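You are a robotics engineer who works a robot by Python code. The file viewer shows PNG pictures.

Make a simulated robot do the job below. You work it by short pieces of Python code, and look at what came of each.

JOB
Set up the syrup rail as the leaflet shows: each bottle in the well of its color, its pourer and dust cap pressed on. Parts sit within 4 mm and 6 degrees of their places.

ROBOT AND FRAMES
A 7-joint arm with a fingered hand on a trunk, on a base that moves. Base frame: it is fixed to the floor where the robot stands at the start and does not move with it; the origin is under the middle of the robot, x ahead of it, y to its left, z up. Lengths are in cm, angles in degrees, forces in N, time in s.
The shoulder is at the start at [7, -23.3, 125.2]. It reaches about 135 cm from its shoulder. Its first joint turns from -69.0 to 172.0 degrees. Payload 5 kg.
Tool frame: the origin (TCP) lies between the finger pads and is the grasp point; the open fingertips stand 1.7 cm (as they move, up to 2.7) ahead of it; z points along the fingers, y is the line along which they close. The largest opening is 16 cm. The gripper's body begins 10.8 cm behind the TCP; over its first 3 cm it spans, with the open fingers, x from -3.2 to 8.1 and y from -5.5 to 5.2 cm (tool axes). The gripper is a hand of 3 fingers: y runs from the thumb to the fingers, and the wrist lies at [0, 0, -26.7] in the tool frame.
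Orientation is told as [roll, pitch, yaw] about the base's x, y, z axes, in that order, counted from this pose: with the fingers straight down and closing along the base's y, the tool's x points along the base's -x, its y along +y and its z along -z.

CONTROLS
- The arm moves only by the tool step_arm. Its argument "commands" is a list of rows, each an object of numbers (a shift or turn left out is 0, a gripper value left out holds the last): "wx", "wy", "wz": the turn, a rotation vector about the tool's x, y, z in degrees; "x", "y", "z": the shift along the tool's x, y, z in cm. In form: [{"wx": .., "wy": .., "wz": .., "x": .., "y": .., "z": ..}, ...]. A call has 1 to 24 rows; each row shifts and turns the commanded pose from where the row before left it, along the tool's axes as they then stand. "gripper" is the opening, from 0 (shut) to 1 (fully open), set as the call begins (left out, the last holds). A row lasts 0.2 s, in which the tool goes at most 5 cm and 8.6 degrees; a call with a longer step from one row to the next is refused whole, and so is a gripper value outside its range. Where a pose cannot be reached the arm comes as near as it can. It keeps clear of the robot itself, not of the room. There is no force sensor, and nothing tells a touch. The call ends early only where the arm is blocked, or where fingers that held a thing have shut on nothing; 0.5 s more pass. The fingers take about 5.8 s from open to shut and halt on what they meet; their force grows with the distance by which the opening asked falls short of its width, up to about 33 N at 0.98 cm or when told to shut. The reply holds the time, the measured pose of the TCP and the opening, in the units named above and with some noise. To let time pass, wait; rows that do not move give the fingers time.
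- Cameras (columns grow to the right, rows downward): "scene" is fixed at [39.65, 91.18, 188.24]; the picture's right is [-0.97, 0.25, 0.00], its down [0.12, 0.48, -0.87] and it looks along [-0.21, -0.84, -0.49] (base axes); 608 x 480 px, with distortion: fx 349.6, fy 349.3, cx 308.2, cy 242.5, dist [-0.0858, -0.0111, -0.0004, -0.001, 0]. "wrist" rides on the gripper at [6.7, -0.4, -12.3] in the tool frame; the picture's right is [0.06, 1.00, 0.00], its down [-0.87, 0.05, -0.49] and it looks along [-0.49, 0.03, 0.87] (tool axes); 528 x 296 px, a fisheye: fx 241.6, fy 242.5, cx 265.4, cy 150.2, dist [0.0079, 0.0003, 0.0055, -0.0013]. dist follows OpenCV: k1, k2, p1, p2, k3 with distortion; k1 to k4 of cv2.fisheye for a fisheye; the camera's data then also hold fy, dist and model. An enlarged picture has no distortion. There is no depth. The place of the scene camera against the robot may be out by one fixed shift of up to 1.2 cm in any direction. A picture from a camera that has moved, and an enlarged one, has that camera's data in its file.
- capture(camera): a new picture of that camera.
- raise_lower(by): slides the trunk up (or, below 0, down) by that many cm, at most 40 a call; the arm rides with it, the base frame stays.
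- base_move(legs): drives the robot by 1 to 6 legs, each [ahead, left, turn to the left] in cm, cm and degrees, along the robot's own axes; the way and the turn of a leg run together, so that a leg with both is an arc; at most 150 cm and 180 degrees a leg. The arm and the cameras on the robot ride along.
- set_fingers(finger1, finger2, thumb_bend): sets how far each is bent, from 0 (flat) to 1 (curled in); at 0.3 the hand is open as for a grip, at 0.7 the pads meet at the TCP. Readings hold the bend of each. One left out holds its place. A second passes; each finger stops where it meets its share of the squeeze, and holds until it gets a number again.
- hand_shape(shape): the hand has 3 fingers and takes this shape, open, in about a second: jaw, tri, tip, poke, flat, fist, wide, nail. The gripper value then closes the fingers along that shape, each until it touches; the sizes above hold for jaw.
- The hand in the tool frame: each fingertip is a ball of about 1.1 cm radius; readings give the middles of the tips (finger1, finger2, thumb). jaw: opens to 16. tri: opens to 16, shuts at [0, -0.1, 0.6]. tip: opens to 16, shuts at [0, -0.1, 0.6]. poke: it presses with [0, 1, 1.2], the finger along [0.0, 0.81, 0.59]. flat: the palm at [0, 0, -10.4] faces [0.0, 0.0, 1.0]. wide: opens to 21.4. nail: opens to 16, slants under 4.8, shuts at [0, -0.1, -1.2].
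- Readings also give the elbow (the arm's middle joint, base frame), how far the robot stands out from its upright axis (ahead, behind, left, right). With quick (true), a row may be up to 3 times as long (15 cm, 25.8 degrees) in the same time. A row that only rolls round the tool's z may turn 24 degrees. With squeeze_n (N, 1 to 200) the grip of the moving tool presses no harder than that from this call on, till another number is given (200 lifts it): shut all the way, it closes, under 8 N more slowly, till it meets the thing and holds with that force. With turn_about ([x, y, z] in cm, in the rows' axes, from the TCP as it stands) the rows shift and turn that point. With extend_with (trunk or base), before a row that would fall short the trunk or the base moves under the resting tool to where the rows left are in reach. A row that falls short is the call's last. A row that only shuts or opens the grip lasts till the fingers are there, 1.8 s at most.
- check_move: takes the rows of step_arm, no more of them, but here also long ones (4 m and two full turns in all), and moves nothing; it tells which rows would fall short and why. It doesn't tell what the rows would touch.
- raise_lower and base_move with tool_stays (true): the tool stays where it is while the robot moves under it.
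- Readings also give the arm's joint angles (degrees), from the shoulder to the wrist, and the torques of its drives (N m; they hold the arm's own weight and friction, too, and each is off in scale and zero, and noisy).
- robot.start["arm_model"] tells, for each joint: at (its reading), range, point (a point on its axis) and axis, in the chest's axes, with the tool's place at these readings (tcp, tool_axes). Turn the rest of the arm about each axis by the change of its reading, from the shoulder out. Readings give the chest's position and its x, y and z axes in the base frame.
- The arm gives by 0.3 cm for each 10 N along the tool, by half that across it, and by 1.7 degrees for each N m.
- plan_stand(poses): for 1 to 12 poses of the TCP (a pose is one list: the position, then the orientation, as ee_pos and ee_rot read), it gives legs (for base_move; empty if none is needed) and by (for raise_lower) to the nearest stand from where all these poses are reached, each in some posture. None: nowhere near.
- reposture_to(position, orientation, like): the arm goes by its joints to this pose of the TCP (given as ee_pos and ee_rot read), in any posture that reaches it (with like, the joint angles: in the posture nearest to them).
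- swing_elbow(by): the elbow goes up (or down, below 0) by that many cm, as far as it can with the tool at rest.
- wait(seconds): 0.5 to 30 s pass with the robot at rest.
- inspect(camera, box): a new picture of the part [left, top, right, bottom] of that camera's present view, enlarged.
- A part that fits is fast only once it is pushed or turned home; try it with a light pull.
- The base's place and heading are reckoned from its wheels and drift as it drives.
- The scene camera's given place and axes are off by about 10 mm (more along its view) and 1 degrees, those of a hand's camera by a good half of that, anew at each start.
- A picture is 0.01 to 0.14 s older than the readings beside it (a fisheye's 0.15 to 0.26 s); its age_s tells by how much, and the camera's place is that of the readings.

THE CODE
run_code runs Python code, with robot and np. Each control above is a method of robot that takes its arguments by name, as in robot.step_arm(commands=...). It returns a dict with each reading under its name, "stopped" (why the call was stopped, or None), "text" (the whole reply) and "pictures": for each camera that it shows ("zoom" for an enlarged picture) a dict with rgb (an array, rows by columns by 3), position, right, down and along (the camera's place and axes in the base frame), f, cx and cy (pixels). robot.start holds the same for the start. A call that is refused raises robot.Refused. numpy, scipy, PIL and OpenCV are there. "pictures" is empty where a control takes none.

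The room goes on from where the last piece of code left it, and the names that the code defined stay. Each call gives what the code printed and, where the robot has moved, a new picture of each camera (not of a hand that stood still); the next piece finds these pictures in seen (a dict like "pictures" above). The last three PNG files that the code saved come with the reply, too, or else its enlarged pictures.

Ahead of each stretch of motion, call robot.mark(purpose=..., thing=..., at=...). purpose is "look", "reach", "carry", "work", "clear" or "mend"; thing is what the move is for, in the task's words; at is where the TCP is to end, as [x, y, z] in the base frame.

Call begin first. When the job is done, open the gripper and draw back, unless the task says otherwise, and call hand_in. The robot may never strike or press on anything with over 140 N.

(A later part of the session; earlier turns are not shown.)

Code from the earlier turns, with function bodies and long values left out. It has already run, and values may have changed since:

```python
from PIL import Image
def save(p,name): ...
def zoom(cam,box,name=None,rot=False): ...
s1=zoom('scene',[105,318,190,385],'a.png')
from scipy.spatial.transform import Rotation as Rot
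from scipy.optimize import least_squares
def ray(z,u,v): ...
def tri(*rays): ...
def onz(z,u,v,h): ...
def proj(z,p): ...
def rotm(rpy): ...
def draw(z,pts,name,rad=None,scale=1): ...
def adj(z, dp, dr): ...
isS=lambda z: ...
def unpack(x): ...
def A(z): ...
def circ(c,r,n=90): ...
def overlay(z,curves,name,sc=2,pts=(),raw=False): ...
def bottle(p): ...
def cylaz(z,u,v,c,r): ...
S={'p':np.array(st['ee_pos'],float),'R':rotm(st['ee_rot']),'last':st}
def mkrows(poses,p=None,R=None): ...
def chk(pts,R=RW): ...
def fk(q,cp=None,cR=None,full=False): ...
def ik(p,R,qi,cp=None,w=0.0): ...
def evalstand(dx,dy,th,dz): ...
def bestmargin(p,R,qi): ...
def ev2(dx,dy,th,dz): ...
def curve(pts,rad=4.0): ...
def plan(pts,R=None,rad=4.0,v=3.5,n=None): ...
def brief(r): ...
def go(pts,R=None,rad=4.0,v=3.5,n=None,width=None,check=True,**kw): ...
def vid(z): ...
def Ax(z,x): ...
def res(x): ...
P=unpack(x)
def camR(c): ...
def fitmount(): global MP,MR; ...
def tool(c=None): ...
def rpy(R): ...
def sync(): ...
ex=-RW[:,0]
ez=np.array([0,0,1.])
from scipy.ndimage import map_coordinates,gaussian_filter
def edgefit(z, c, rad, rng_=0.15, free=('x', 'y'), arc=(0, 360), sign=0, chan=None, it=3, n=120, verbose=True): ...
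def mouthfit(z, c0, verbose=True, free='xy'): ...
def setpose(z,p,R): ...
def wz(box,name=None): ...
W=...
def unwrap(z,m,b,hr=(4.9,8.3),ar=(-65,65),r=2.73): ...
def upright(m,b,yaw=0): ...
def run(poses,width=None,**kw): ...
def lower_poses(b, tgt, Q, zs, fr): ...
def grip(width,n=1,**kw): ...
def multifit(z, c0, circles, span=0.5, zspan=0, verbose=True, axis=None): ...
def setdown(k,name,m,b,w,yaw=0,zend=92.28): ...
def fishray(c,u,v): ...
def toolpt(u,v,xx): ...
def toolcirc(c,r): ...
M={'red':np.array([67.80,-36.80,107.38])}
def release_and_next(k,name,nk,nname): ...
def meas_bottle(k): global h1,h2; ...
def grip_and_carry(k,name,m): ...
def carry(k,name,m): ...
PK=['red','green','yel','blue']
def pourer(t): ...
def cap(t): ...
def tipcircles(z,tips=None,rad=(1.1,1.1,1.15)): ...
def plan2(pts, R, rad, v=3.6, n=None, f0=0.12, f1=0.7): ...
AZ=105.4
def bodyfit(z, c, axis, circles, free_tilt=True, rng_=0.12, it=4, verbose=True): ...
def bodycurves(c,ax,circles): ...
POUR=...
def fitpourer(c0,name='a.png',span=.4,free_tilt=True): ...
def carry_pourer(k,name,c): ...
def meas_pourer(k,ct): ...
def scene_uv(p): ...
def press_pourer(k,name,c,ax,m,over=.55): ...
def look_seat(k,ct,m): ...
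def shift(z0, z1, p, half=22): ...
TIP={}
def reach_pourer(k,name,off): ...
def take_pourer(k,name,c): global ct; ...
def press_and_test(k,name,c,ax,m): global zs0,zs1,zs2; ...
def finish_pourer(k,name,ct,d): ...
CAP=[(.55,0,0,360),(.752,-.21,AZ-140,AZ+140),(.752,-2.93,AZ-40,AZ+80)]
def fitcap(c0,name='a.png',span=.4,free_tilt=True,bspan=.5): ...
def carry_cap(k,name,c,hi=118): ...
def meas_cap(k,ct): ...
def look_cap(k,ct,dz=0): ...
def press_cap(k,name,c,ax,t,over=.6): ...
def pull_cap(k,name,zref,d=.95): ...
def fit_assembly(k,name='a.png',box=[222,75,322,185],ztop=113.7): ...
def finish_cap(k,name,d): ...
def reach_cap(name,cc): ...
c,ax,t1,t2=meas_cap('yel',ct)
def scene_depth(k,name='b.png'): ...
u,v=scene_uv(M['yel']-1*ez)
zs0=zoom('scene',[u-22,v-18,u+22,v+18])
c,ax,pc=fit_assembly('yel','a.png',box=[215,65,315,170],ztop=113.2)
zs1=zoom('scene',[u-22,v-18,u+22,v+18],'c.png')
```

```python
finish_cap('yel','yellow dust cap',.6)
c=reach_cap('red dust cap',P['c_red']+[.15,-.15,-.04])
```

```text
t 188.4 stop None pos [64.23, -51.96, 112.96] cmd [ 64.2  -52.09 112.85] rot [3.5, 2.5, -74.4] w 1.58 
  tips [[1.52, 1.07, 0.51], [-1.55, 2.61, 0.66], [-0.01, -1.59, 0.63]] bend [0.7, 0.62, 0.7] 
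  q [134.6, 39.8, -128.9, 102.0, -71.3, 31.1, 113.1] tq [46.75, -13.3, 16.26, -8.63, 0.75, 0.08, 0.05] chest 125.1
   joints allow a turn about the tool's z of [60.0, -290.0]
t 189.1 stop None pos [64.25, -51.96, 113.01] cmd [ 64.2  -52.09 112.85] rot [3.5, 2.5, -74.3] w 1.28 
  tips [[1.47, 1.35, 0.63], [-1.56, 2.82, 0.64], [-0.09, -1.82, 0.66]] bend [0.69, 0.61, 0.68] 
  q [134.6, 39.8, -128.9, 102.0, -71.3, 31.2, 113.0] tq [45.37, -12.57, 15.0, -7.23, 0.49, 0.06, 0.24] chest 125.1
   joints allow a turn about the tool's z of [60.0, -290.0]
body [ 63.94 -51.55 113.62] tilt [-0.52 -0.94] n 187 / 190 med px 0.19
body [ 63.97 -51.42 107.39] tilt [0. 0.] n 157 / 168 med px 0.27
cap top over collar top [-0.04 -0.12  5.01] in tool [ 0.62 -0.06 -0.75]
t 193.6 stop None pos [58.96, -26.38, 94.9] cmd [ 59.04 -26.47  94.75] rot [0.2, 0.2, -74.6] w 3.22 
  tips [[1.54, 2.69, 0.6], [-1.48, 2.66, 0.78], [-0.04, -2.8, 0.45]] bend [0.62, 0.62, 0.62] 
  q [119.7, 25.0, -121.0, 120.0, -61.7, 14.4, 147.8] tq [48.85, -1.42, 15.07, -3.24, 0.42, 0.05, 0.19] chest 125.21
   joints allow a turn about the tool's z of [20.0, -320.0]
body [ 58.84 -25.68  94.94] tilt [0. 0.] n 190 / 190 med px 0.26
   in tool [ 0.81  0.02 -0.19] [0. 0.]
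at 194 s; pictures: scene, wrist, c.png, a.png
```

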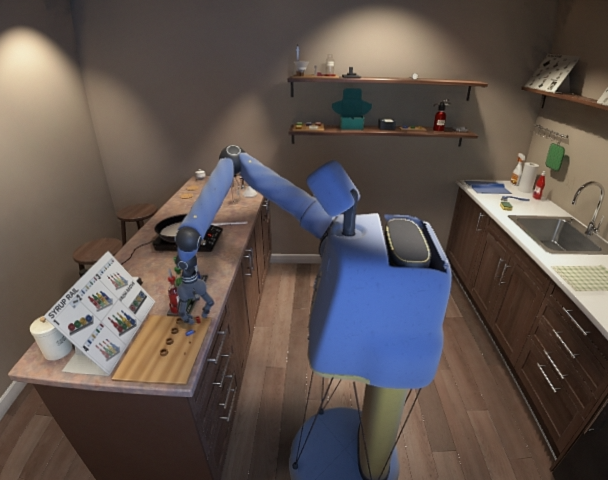

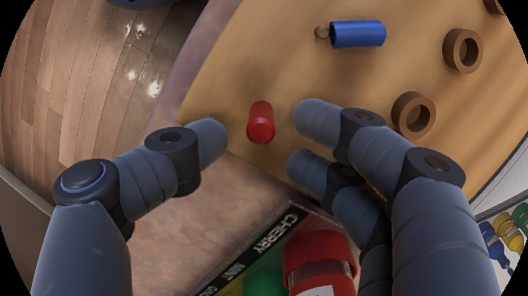

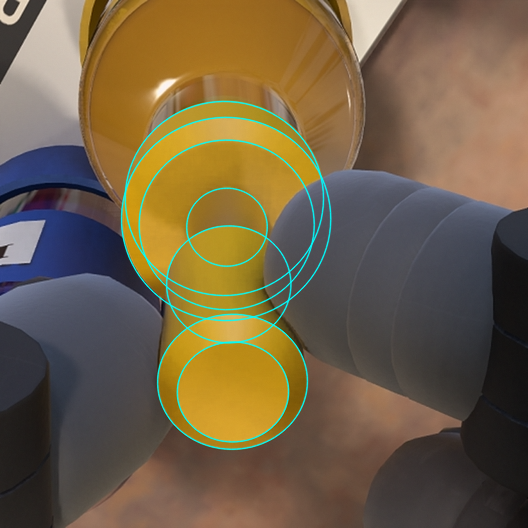

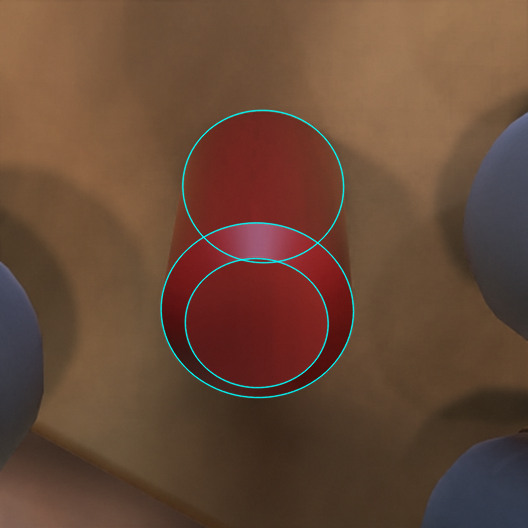

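```python
u,v=scene_uv(M['yel']-1*ez);zs5=zoom('scene',[u-22,v-18,u+22,v+18],'b.png')
print('label',shift(zs0,zs5,M['yel']-8*ez+2.7*np.array([-.8,.6,0]),16))
zl=wz([305,0,395,70],'a.png')
```

```text
label (np.float64(0.23), 0.43)
at 194 s; pictures: b.png, a.png
```

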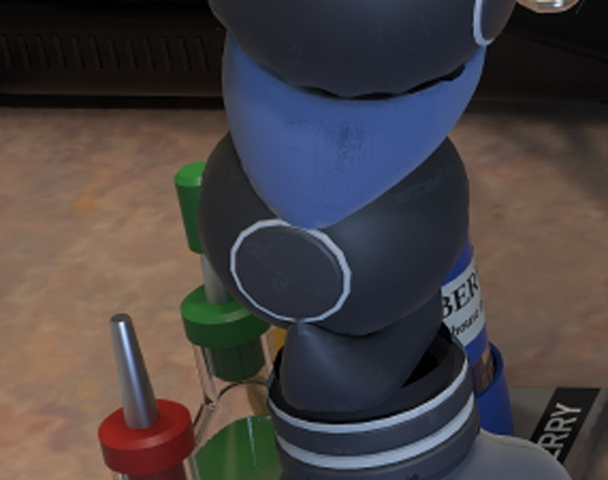

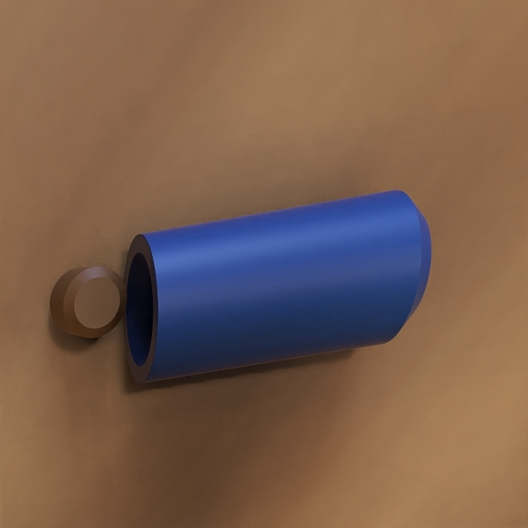

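```python
r=robot.set_fingers(finger1=.71,thumb_bend=.70);S['last']=r;brief(r)
c,ax,z=fitcap(c);ct=S['R'].T@(c-S['p']);zl=wz([305,0,395,70]);zboard=c[2]-2.93
assert abs(ct[0]-.75)<.3 and ax[2]>np.cos(np.radians(7))
carry_cap('red','red dust cap',c,hi=117.8)
c,ax,t1,t2=meas_cap('red',ct)
```

```text
t 195.0 stop None pos [58.82, -26.5, 95.0] cmd [ 59.04 -26.47  94.75] rot [0.3, 0.2, -74.6] w 1.6 
  tips [[1.44, 1.56, 0.91], [-1.48, 2.66, 0.78], [0.07, -1.11, 0.45]] bend [0.66, 0.62, 0.7] 
  q [119.8, 25.0, -121.0, 120.0, -61.7, 14.4, 147.8] tq [46.8, -3.02, 13.37, -3.81, 0.25, 0.13, 0.2] chest 125.21
body [ 58.87 -25.58  95.17] tilt [3.38 2.87] n 176 / 190 med px 0.24
   in tool [ 0.89  0.07 -0.43] [1.87 4.02]
t 198.3 stop None pos [67.76, -37.6, 116.53] cmd [ 67.92 -37.73 116.3 ] rot [0.1, -0.1, -74.6] w 1.59 
  tips [[1.45, 1.7, 0.9], [-1.48, 2.66, 0.78], [0.03, -1.07, 0.41]] bend [0.66, 0.62, 0.71] 
  q [134.3, 26.4, -123.8, 100.9, -71.7, 35.6, 124.9] tq [48.01, -4.21, 13.76, -8.76, 0.46, 0.03, 0.16] chest 125.09
   joints allow a turn about the tool's z of [50.0, -300.0]
body [ 68.18 -36.65 116.72] tilt [10.13 10.11] n 187 / 190 med px 0.02
   in tool [ 0.97  0.53 -0.42] [ 7.05 12.45]
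fixed z [ 67.78 -36.77 107.36]
body [ 67.78 -36.77 107.36] tilt [0. 0.] n 124 / 132 med px 0.15
opening-tip [-0.12 -0.41  1.3 ] [-0.12 -0.41  1.3 ]
at 198 s; pictures: scene, wrist, c.png, a.png, b.png
```

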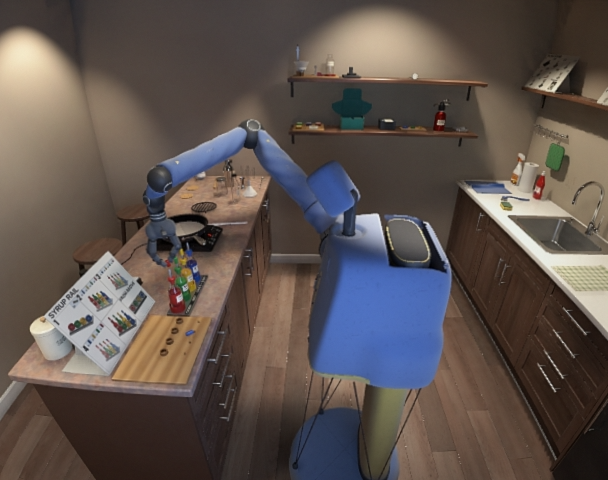

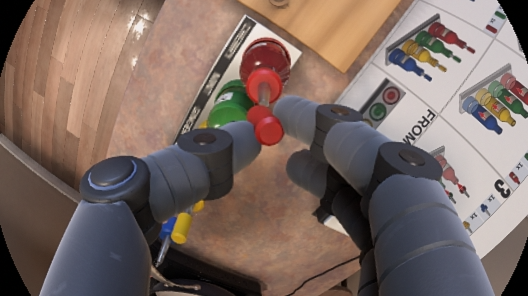

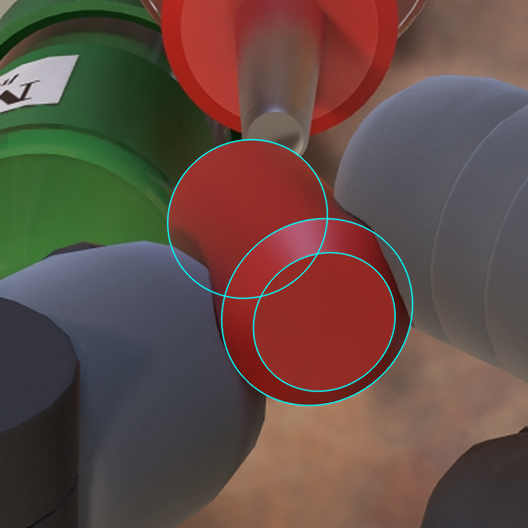

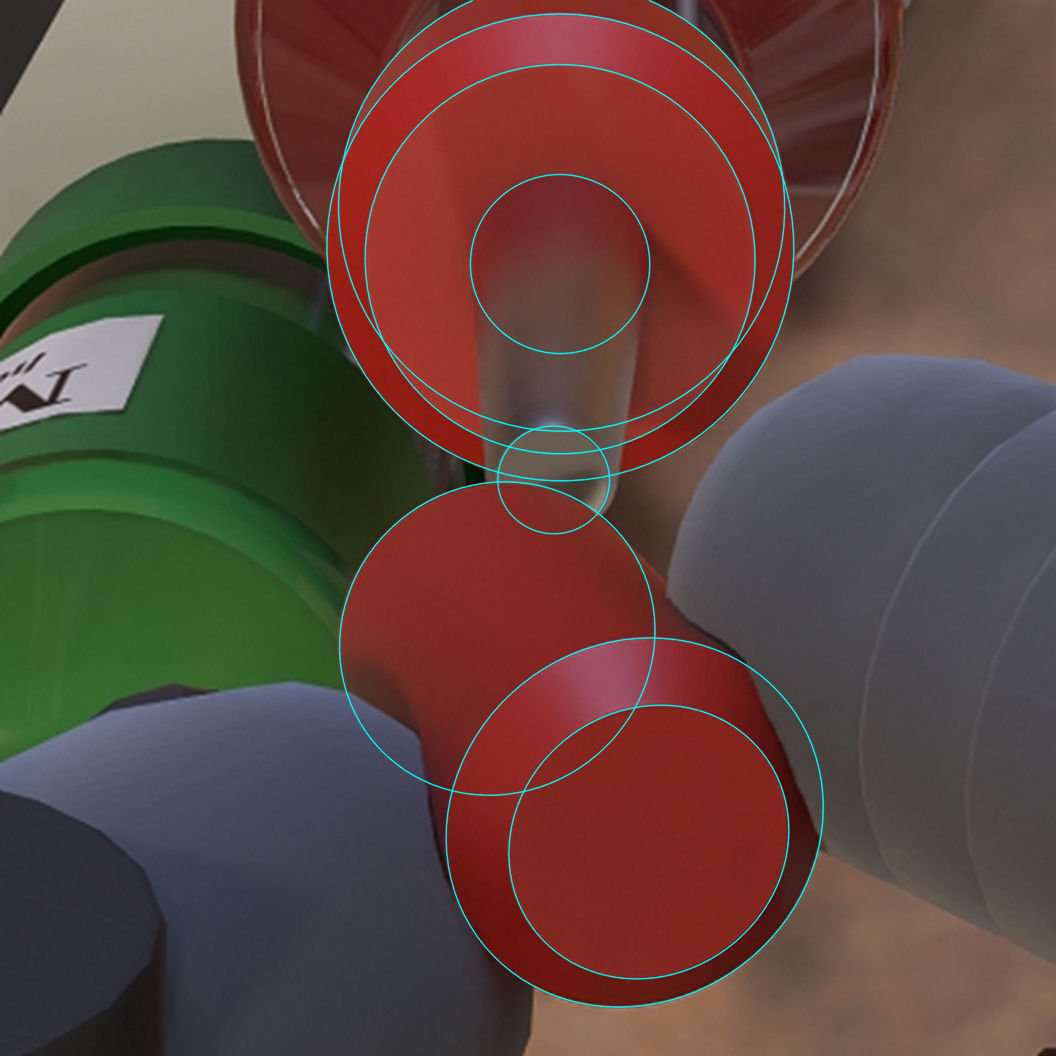

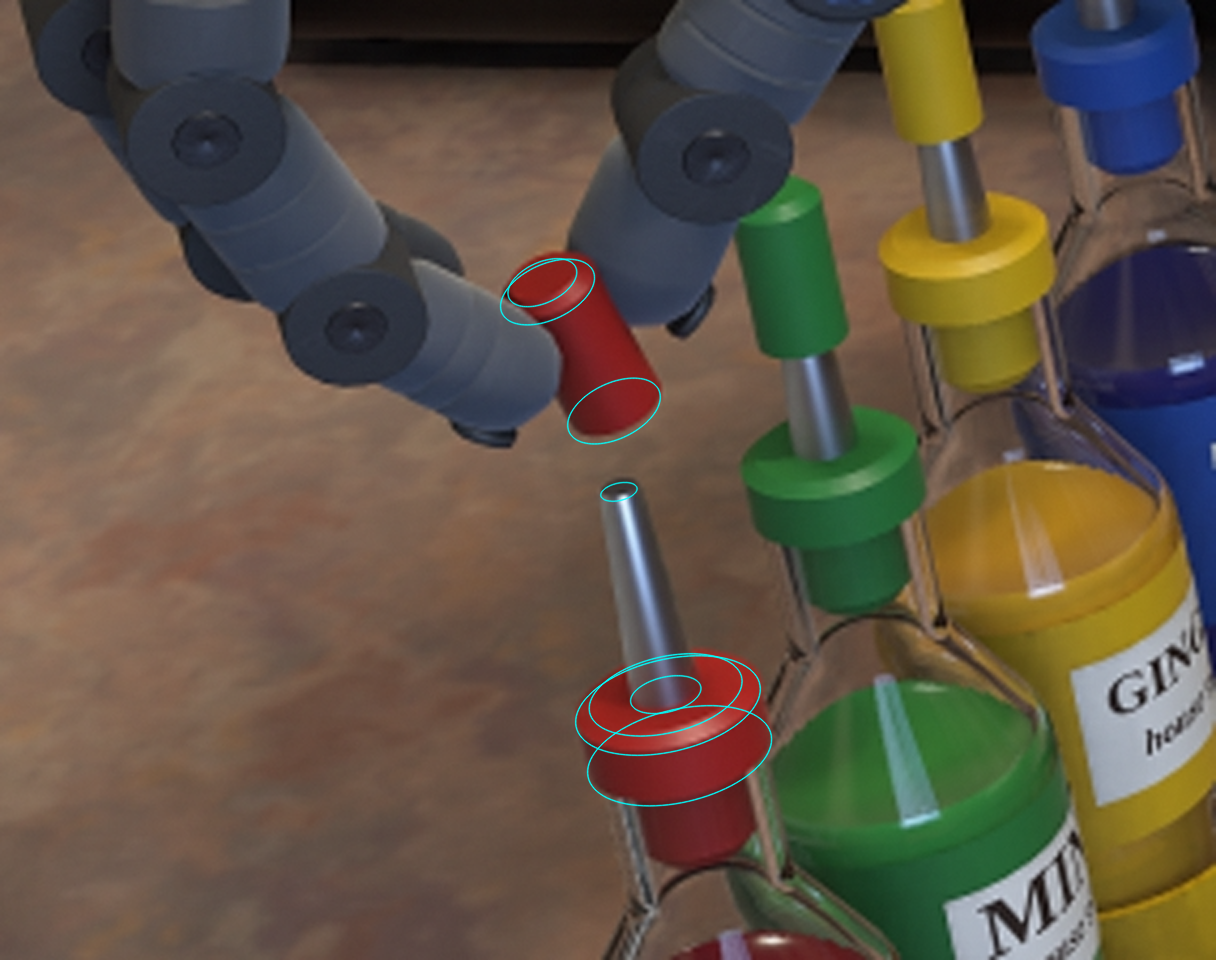

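```python
ct=S['R'].T@(c-S['p']);b=c-2.93*ax
poses=lower_poses(b,t1,upright(c,b),[b[2]-d for d in(.03,.15,.33,.52,.65,.7,.7)],[.08,.28,.55,.8,.95,1])
c_=robot.check_move(commands=mkrows(poses+[(poses[-1][0]-3.5*ez,poses[-1][1])]));print(c_['text']);assert 'every row' in c_['text']
robot.mark(purpose='carry',thing='red dust cap',at=poses[-1][0].tolist())
run(poses)
c,ax,t1,t2=meas_cap('red',ct)
```

```text
every row is in reach
fingertips at the last pose, as now bent (base frame): [[68.8, -35.6, 111.8], [70.5, -38.3, 111.8], [66.6, -37.8, 111.5]]
t 199.9 stop None pos [67.54, -37.69, 115.71] cmd [ 67.63 -37.74 115.47] rot [12.3, 6.7, -73.9] w 1.59 
  tips [[1.45, 1.7, 0.9], [-1.48, 2.66, 0.78], [0.03, -1.07, 0.41]] bend [0.66, 0.62, 0.71] 
  q [132.1, 37.5, -119.1, 108.1, -62.7, 28.4, 129.3] tq [45.27, -9.28, 16.32, -7.29, 1.36, 0.07, 0.21] chest 125.1
   joints allow a turn about the tool's z of [40.0, -310.0]
body [ 67.79 -36.76 116.11] tilt [0.12 0.16] n 182 / 190 med px 0.13
   in tool [ 0.97  0.53 -0.42] [ 7.1  12.48]
fixed z [ 67.71 -36.94 107.36]
body [ 67.72 -36.95 107.29] tilt [0. 0.] n 131 / 132 med px 0.16
opening-tip [0.07 0.17 0.6 ] [0.06 0.18 0.67]
at 200 s; pictures: scene, wrist, c.png, a.png, b.png
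```

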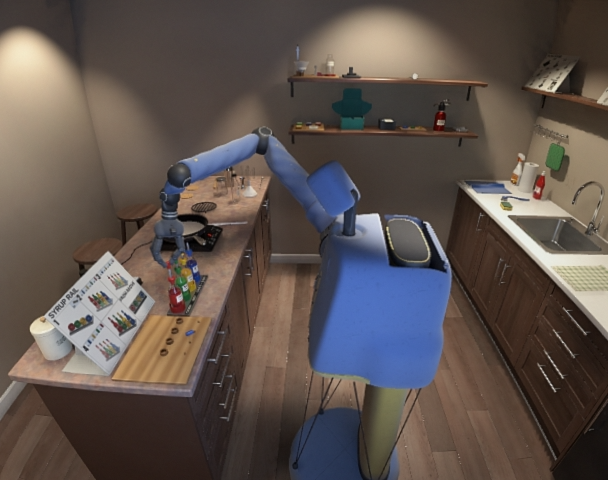

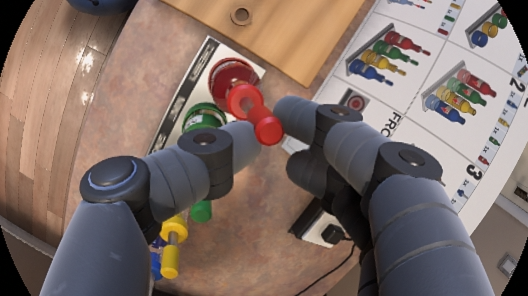

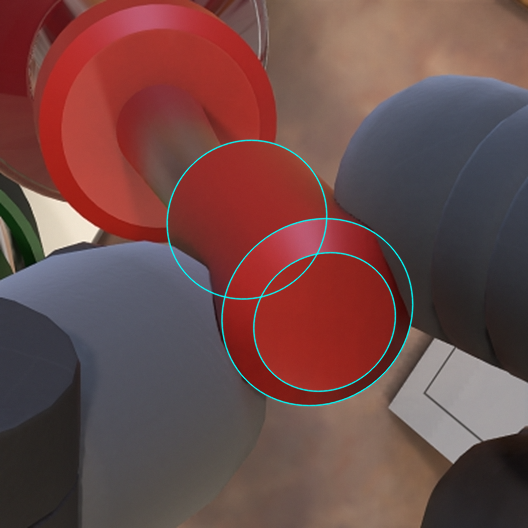

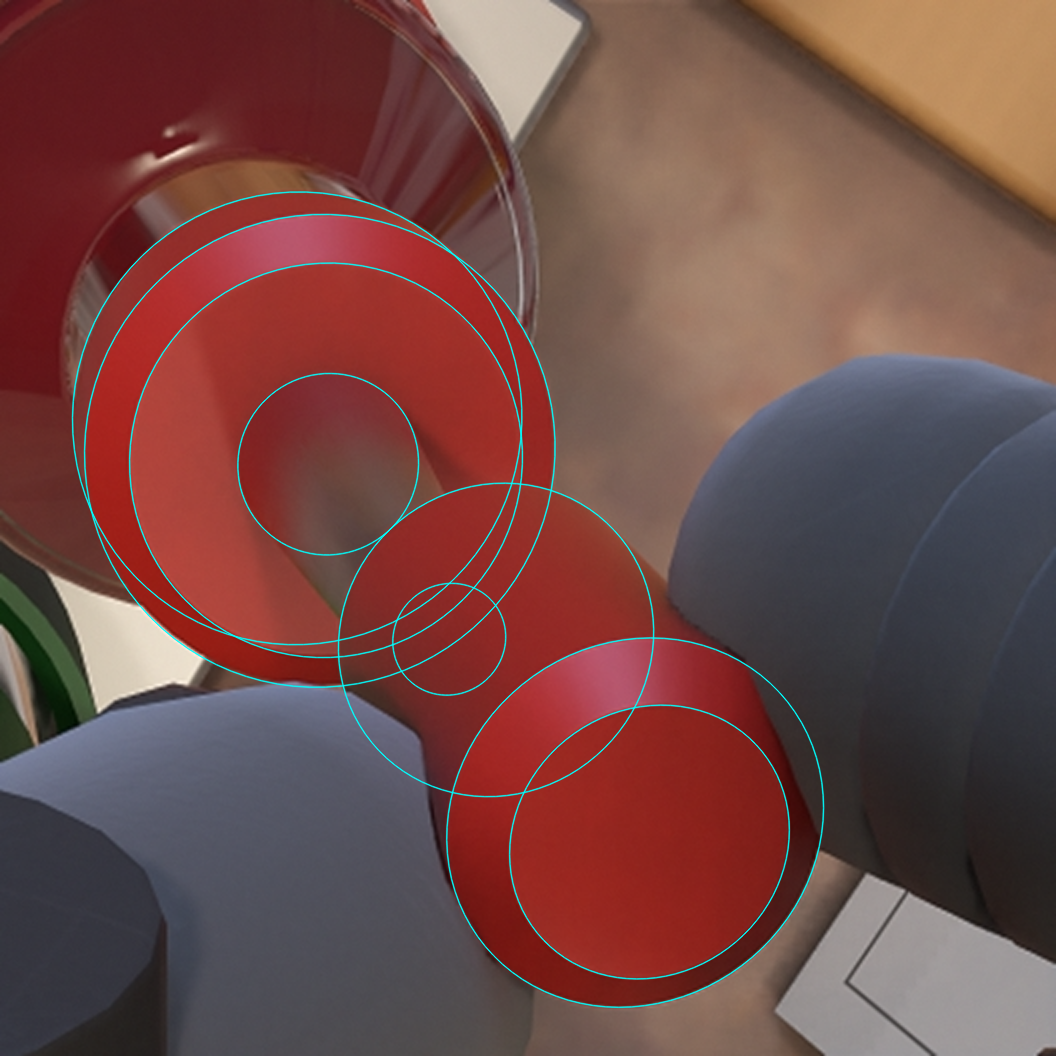

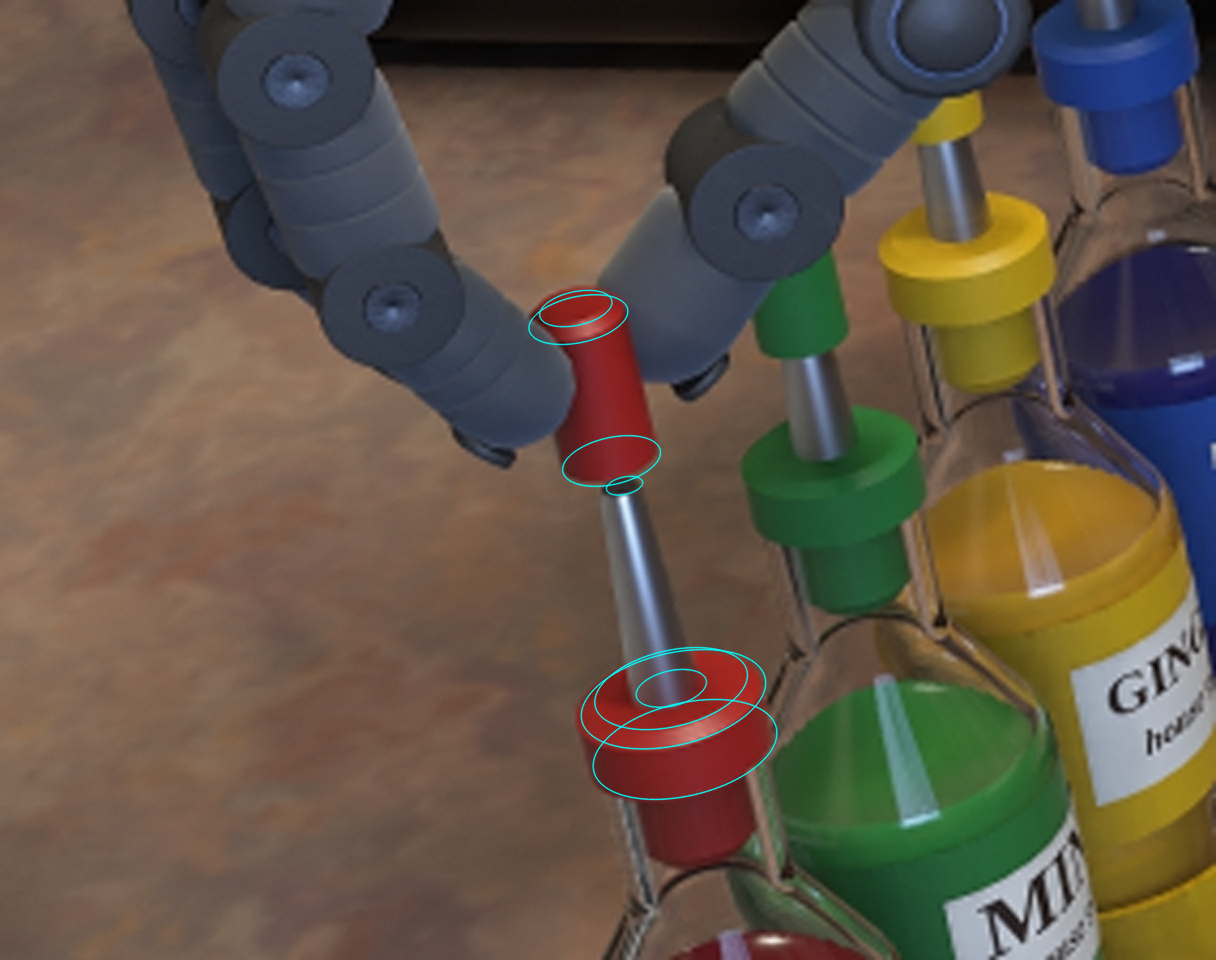

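```python
ct=S['R'].T@(c-S['p'])
u,v=scene_uv(M['red']-1*ez);zs0=zoom('scene',[u-22,v-18,u+22,v+18])
press_cap('red','red dust cap',c,ax,np.array([67.725,-36.91,112.54]),over=.95)
c,ax,pc=fit_assembly('red','a.png',box=[205,65,305,170],ztop=113.2);ct=S['R'].T@(c-S['p'])
zs1=zoom('scene',[u-22,v-18,u+22,v+18],'c.png');scene_depth('red')
```

```text
t 202.6 stop None pos [67.45, -37.73, 112.82] cmd [ 67.56 -37.89 112.15] rot [12.9, 7.3, -73.9] w 1.72 
  tips [[1.55, 1.59, 0.89], [-1.48, 2.66, 0.78], [0.0, -1.08, 0.35]] bend [0.66, 0.62, 0.7] 
  q [130.4, 38.2, -120.1, 109.3, -60.5, 26.0, 129.9] tq [36.98, -11.03, 10.43, -3.2, -0.06, 0.39, 0.07] chest 125.18
   joints allow a turn about the tool's z of [40.0, -310.0]
body [ 67.95 -36.82 113.12] tilt [1.89 2.85] n 183 / 190 med px 0.20
body [ 67.82 -36.95 106.87] tilt [0. 0.] n 160 / 168 med px 0.13
cap top over collar top [0.13 0.14 5.03] in tool [ 1.03  0.84 -0.68]
scene: collar [ 67.06 -37.3  107.36] cap top over collar top [-0.29  0.    5.16]
at 203 s; pictures: scene, wrist, a.png, c.png, b.png
```

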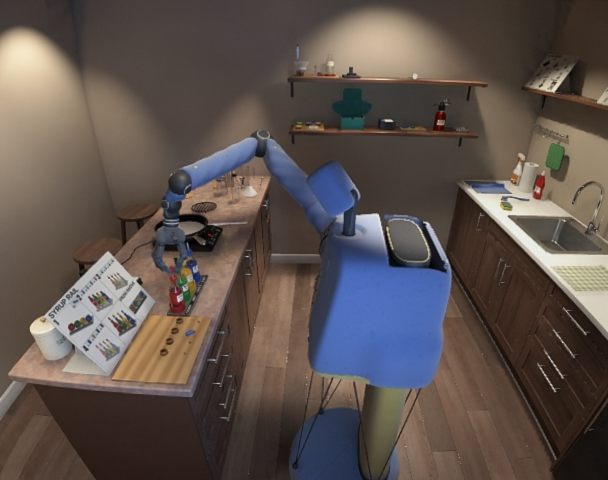

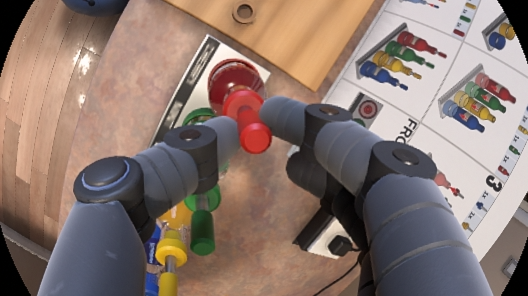

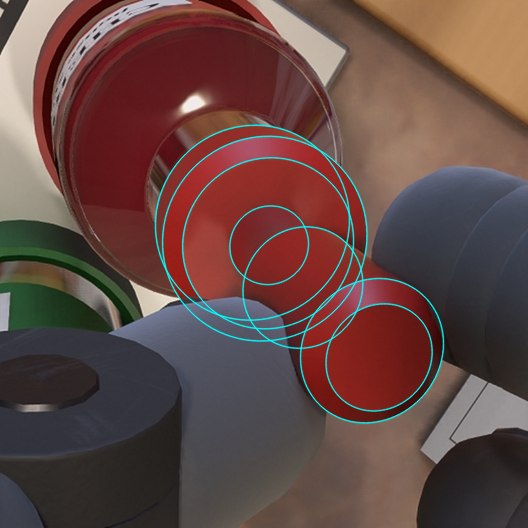

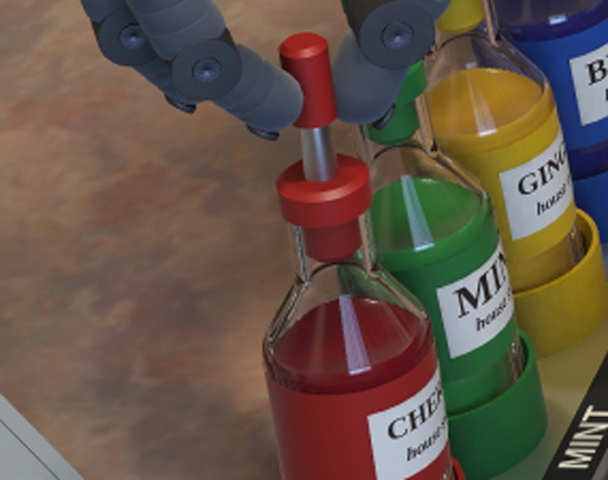

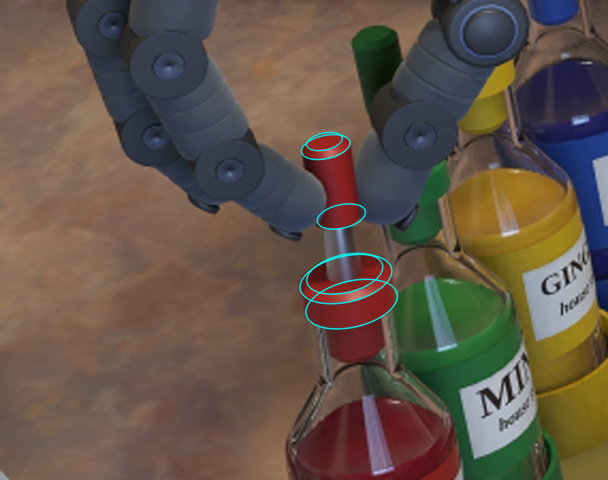

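```python
z=wz([205,65,305,170])
c=multifit(z,np.array([66.9,-37.3,113.4]),CAP[:2],span=.7,zspan=.5);c,ax=bodyfit(z,c,np.array([-.04,-.02,1]),CAP,rng_=.08);print(S['R'].T@(c-S['p']))
overlay(z,bodycurves(c,ax,CAP),'a.png',sc=1);print(tool(z['raw'])[0])
```

```text
multifit [ 66.94 -37.22 113.53] score 0.911
body [ 66.95 -37.24 113.47] tilt [-2.55 -0.41] n 188 / 190 med px 0.19
[ 0.95 -0.13 -1.27]
[ 67.39 -37.87 112.48]
at 203 s; pictures: a.png
```

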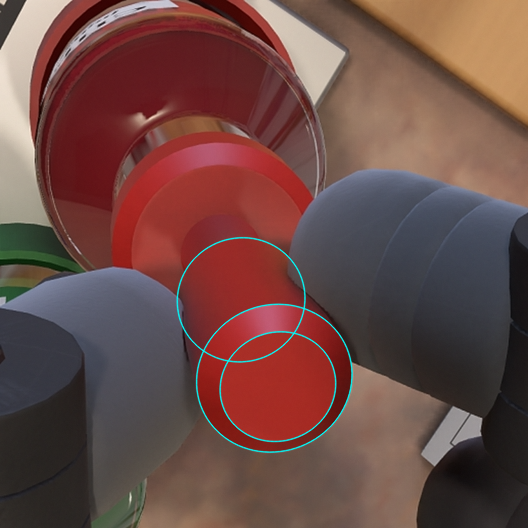

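```python
ct=S['R'].T@(c-S['p'])
poses=lower_poses(c,np.array([67.75,-36.88,0]),upright(c+ax,c),[c[2]+d for d in(.08,.2,.35,.55,.68,.68)],[.2,.6,.9,1])
robot.mark(purpose='work',thing='red dust cap (light pull)',at=poses[-1][0].tolist())
run(poses)
zs2=look_cap('red',ct,.3)
print('label rise',shift(zs0,zs2,M['red']-8*ez+2.7*np.array([-.8,.6,0]),16),'collar rise',shift(zs0,zs2,M['red']+.5*ez-1.4*ex,14))
```

```text
t 204.4 stop None pos [68.09, -37.36, 112.77] cmd [ 68.3  -37.54 112.81] rot [10.5, 7.3, -73.8] w 1.55 
  tips [[1.53, 2.33, 1.07], [-1.48, 2.66, 0.78], [-0.03, -0.17, -0.01]] bend [0.62, 0.62, 0.75] 
  q [130.1, 36.2, -120.1, 107.1, -62.0, 28.3, 128.9] tq [50.45, -8.31, 17.93, -8.08, 1.31, 0.0, 0.13] chest 125.1
   joints allow a turn about the tool's z of [40.0, -310.0]
body [ 67.81 -36.63 114.16] tilt [ 1.69 -5.87] n 145 / 190 med px 1.95
   in tool [ 1.17 -0.01 -1.23] [ 1.3  10.06]
body [ 68.21 -36.46 108.25] tilt [0. 0.] n 82 / 116 med px 1.43
opening-tip [-0.49  0.13 -2.22]
label rise (np.float64(0.62), 0.51) collar rise (np.float64(0.11), 0.35)
at 204 s; pictures: scene, wrist, c.png, a.png, b.png
```

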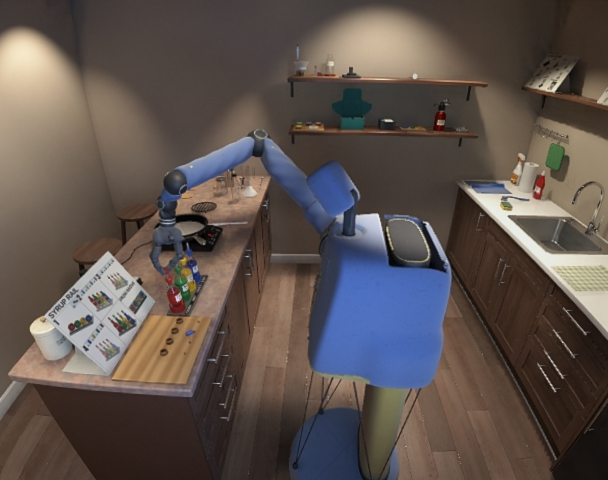

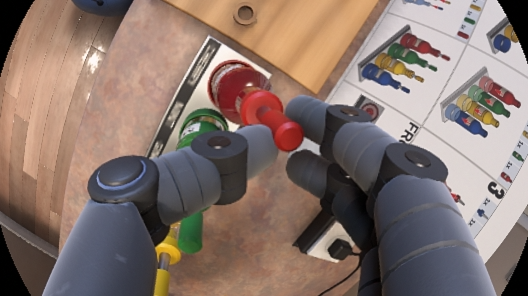

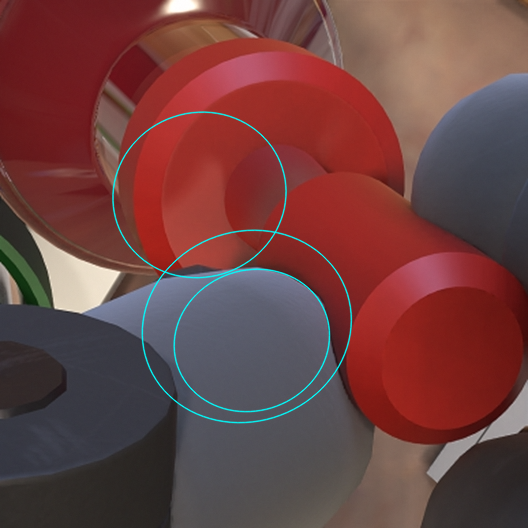

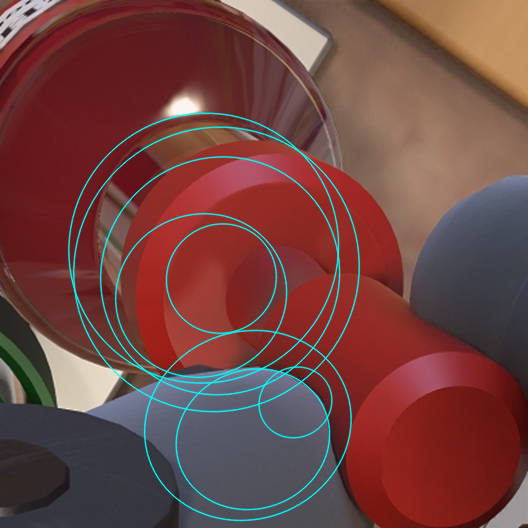

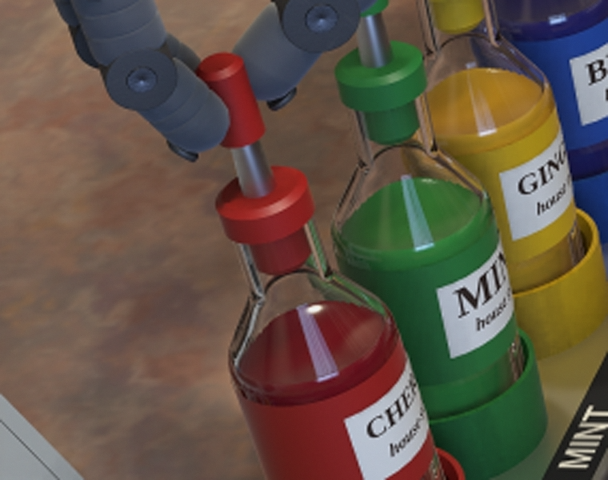

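```python
robot.mark(purpose='clear',thing='red dust cap',at=S['p'].tolist())
grip(4.0,n=6)
c,ax,pc=fit_assembly('red','a.png',box=[205,65,305,170])
zs3=zoom('scene',[150,250,225,322],'c.png');scene_depth('red')
```

```text
t 206.7 stop None pos [68.07, -37.35, 112.91] cmd [ 68.3  -37.54 112.81] rot [10.5, 7.3, -73.8] w 3.97 
  tips [[1.52, 3.11, 0.64], [-1.48, 3.14, 0.65], [0.0, -3.28, 0.54]] bend [0.6, 0.6, 0.6] 
  q [130.2, 36.1, -120.2, 107.0, -62.1, 28.5, 128.8] tq [47.38, -7.91, 16.06, -7.22, 1.27, 0.07, 0.14] chest 125.11
   joints allow a turn about the tool's z of [40.0, -310.0]
body [ 67.97 -37.   113.68] tilt [ 0.16 -0.03] n 189 / 190 med px 0.20
body [ 67.93 -36.98 107.43] tilt [0. 0.] n 163 / 168 med px 0.14
cap top over collar top [ 0.04 -0.03  5.03] in tool [ 0.71 -0.04 -0.81]
scene: collar [ 67.86 -36.94 107.36] cap top over collar top [0.01 0.   5.11]
at 207 s; pictures: scene, wrist, a.png, c.png, b.png
```

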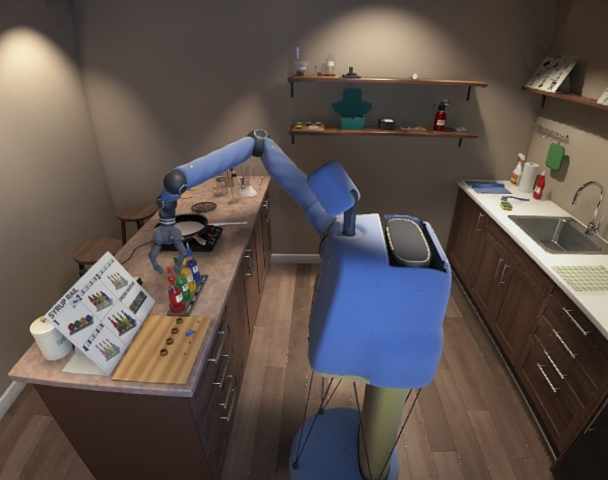

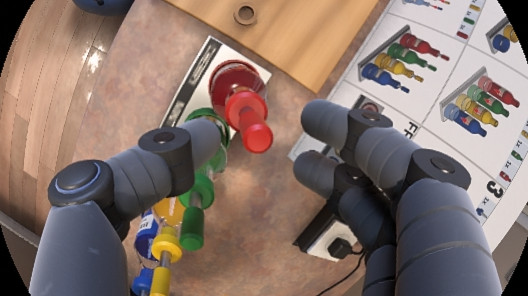

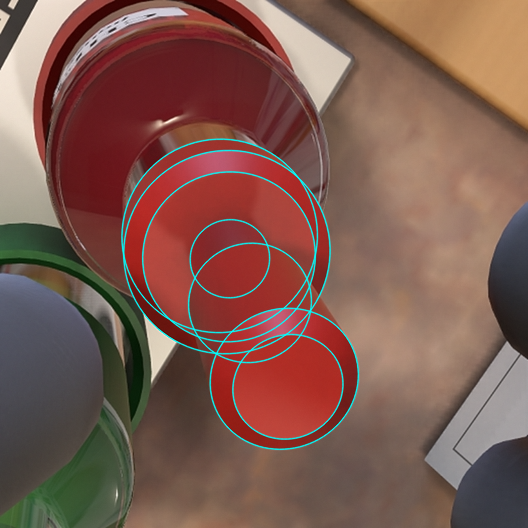

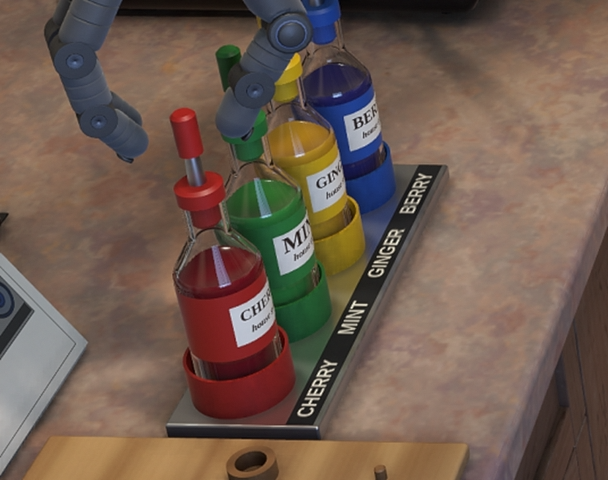

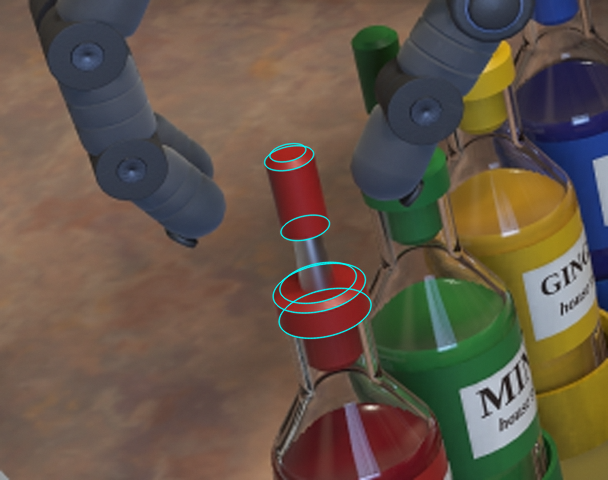

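```python
def label_check():
    ims=[]
    for k in PK:
        u,v=scene_uv(M[k]-8*ez);zs=zoom('scene',[u-14,v-11,u+14,v+11])
        c=multifit(zs,np.r_[W[k][:2],107.4],[(2.73,-10.7,AZ+5,AZ+75),(2.73,-5.95,AZ-25,AZ+75),(1.445,0,AZ-10,AZ+80)],span=.72,verbose=False)
        c[2]=107.4;im=unwrap(zs,c,c-15*ez,hr=(4,9.4),ar=(-80,20));g=im[70:200].astype(float).min(2).mean(0);j=np.argmax(np.gradient(gaussian_filter(g,2))[:160])
        print(k,c,'label edge at %.1f deg'%(-80+j*.25));im=im.copy();im[:,j]=[0,255,255];ims.append(im)
    Image.fromarray(np.vstack([np.hstack(ims[:2]),np.hstack(ims[2:])])).save('a.png')
label_check()
for k in ('b_red','b_blue','b_green'):
    m_,_=mouthfit(s1,P[k],verbose=False);im=unwrap(s1,m_,m_-15*ez,hr=(4,9.4),ar=(-80,20));g=im[70:200].astype(float).min(2).mean(0);print('at start',k,-80+.25*np.argmax(np.gradient(gaussian_filter(g,2))[:160]))
def capcurves(c,ax,z=None):
    # c: middle of the closed end, ax: from the opening to the closed end
    e1=np.cross(ax,[.3,.1,1] if abs(ax[2])<.8 else [1,0,0]);e1/=np.linalg.norm(e1);e2=np.cross(ax,e1);a=np.linspace(0,2*np.pi,60);ring=np.outer(np.cos(a),e1)+np.outer(np.sin(a),e2)
    return [c+.55*ring,c-.21*ax+.752*ring,c-2.93*ax+.752*ring]
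def capfit3d(z,c,ax,lying=False,rng_=.15,skip=None,verbose=True):
    # general pose of a cap from its outline and rims
    za=A(z);o=za['position'];im=gaussian_filter(np.sqrt(z['rgb'].astype(float)+4),(0.8,0.8,0));c=np.array(c,float);ax=np.array(ax,float)/np.linalg.norm(ax)
    for it in range(6):
        v=o-(c-1.5*ax);vp=v-ax*(v@ax);D=np.linalg.norm(vp);e1=vp/D;e2=np.cross(ax,e1);a0=np.arccos(.752/D);O=[];T=[]
        def ring(r_,h,lim):
            for a in np.arange(-lim,lim,.1): O.append([r_*np.cos(a),r_*np.sin(a),h]);T.append([-np.sin(a),np.cos(a),0])
        ring(.752,-2.93,np.pi if (o-c+2.93*ax)@ax<-.5 else a0);ring(.752,-.21,a0);ring(.55,0,np.pi if (o-c)@ax>.5 else a0*.8)
        for s_ in(1,-1):
            for h in np.arange(-2.85,-.25,.08): O.append([.752*np.cos(a0),s_*.752*np.sin(a0),h]);T.append([0,0,1])
        O=np.array(O);T=np.array(T);B=np.stack([e1,e2,ax],1)
        def pr(y,O): return proj(za,c+y[:3]+O@(Rot.from_rotvec([0,0,y[3]] if lying else e1*y[3]+e2*y[4]).as_matrix()@B).T)
        y=np.zeros(4 if lying else 5);ppc=np.linalg.norm(proj(za,c+e2)-proj(za,c))
        uv=pr(y,O);t=pr(y,O+.01*T)-uv;t/=np.linalg.norm(t,axis=1)[:,None];n=np.stack([t[:,1],-t[:,0]],1)
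        d=np.linspace(-1,1,41)*ppc*max(rng_*.65**it,.035);q=uv[:,None]+n[:,None]*d[None,:,None]
        p_=np.stack([map_coordinates(im[...,j],[q[...,1],q[...,0]],order=1,mode='nearest') for j in range(3)],-1)
        g=gaussian_filter(np.linalg.norm(np.gradient(p_,axis=1),axis=2),(0,1.5));j=g.argmax(1);ok=(j>0)&(j<40);e=q[np.arange(len(j)),j]
        if skip is not None: ok&=~skip(c+O@B.T)
        s=least_squares(lambda y:(((pr(y,O)-e)*n).sum(1))[ok],y,loss='cauchy',f_scale=.7);y=s.x
        c=c+y[:3];ax=Rot.from_rotvec([0,0,y[3]] if lying else e1*y[3]+e2*y[4]).as_matrix()@ax
    if verbose:print('cap',c,'axis',ax,'az %.1f'%np.degrees(np.arctan2(ax[1],ax[0])),'n',ok.sum(),'/',len(ok),'med %.2f'%np.median(abs(s.fun)))
    return c,ax
cl,al=capfit3d(zl,[63.15,-18.2,92.97],[np.cos(.43),np.sin(.43),0],lying=True,rng_=.3)
overlay(zl,capcurves(cl,al),'b.png',sc=1)
```

```text
red [ 67.77 -37.05 107.4 ] label edge at -63.2 deg
green [ 65.25 -43.03 107.4 ] label edge at -67.8 deg
yel [ 64.19 -51.18 107.4 ] label edge at -60.8 deg
blue [ 62.12 -58.63 107.4 ] label edge at -61.0 deg
at start b_red -60.25
at start b_blue -60.25
at start b_green -60.25
cap [ 63.17 -17.96  92.64] axis [0.87 0.49 0.  ] az 29.6 n 143 / 185 med 1.23
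at 207 s; pictures: a.png, b.png
```

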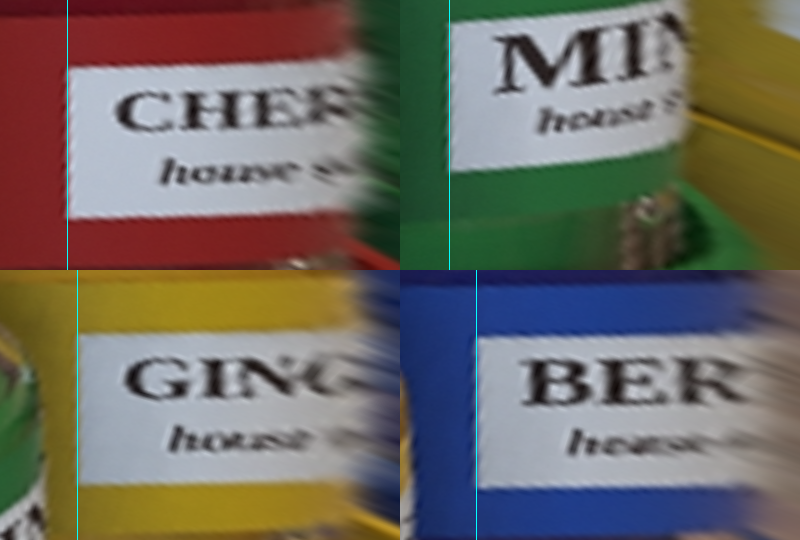

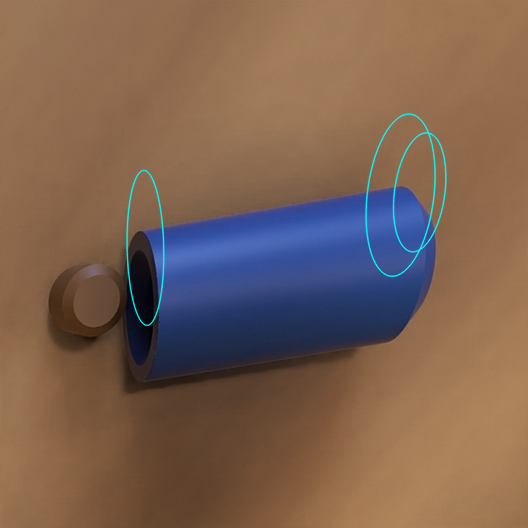

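```python
SC={'red':[67.86,-36.94],'green':[66.0,-44.2],'yel':[64.15,-51.45],'blue':[62.15,-58.6]}
def label_check(span=.2):
    ims=[]
    for k in PK:
        u,v=scene_uv(M[k]-5*ez);zs=zoom('scene',[u-18,v-14,u+18,v+14])
        c=multifit(zs,np.r_[SC[k],107.36],[(2.73,-10.7,AZ+5,AZ+75),(2.73,-5.95,AZ-25,AZ+75),(1.445,0,AZ-10,AZ+80)],span=span,verbose=False)
        im=unwrap(zs,c,c-15*ez,hr=(4,9.4),ar=(-80,20));g=im[70:200].astype(float).min(2).mean(0);j=np.argmax(np.gradient(gaussian_filter(g,2))[:160])
        print(k,c,'label turned %.1f deg'%(-80+j*.25+60.25));im=im.copy();im[:,j]=[0,255,255];ims.append(im)
    Image.fromarray(np.vstack([np.hstack(ims[:2]),np.hstack(ims[2:])])).save('a.png')
label_check()
e1=onz(zl,418,262,92.97);e2=onz(zl,143,306,92.97)
cl,al=capfit3d(zl,e1,e1-e2,lying=True,rng_=.15)
overlay(zl,capcurves(cl,al),'b.png',sc=1);print('board',zboard)
azl=np.degrees(np.arctan2(al[1],al[0]))
RL=rotm([0,0,azl]);mid=cl-1.57*al
def horiz(az):
    zt=np.array([np.cos(np.radians(az)),np.sin(np.radians(az)),0]);xt=-ez;return np.stack([xt,np.cross(zt,xt),zt],1)
for az in (10,-5,-14.6,-30,-45):
    RH=horiz(az);tp=np.array([62.1,-58.3,116])-1.0*RH[:,2]
    ps=[(S['p']+5*ez,S['R']),(np.r_[mid[:2],112],RL),(np.r_[mid[:2],94],RL),(np.r_[mid[:2],108],RL),(tp+[0,0,3],RH),(tp-[0,0,5],RH)]
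    print(az,robot.check_move(commands=mkrows(ps))['text'].split('\n')[0])
    Rz=Rot.from_euler('z',-18.4,degrees=True).as_matrix();y=bestmargin(Rz.T@(tp-[0,0,4]),Rz.T@RH,np.array([100,50,-100,130,-60,-50,30.]));js=fk(y[:7],full=True)[2];print('   ',y.round(0),'elbow',js[3],'wrist',js[5])
```

```text
red [ 67.8  -37.11 107.36] label turned -2.5 deg
green [ 65.87 -44.33 107.36] label turned 0.0 deg
yel [ 64.2  -51.22 107.36] label turned -0.2 deg
blue [ 62.14 -58.69 107.36] label turned -0.5 deg
cap [ 63.27 -17.87  93.21] axis [0.89 0.46 0.  ] az 27.2 n 160 / 185 med 1.36
board 92.24384720484005
10 every row is in reach
    [ 47.  58. -51. 120.  -9. -10. -19.  24.] elbow [  9.12 -75.8  104.51] wrist [ 52.91 -49.03 112.07]
-5 every row is in reach
    [ 71.  60. -87. 126.  15. -32. -18.  18.] elbow [ 13.1  -78.01 115.16] wrist [ 50.33 -42.28 112.07]
-14.6 every row is in reach
    [  84.   55. -106.  128.   32.  -47.  -23.   16.] elbow [ 18.65 -77.03 120.62] wrist [ 49.64 -37.71 112.07]
-30 every row is in reach
    [ 121.   18. -138.  128.  -75.  -86.  120.    9.] elbow [ 40.15 -53.96 150.2 ] wrist [ 50.14 -30.3  112.06]
-45 would fall short: row 5, 6 (row 5: joint 3, 4, 5 at its end (1 is at the shoulder); short by 7.9 cm and 22.0 degrees; another posture of the arm reaches the last pose; with extend_with the robot looks for a place from which the rows are in reach)
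    [ 103.   35. -119.  127.   -8.  -98.   31.   17.] elbow [ 34.84 -67.18 133.78] wrist [ 52.51 -23.48 112.06]
at 207 s; pictures: scene, wrist, a.png, b.png
```

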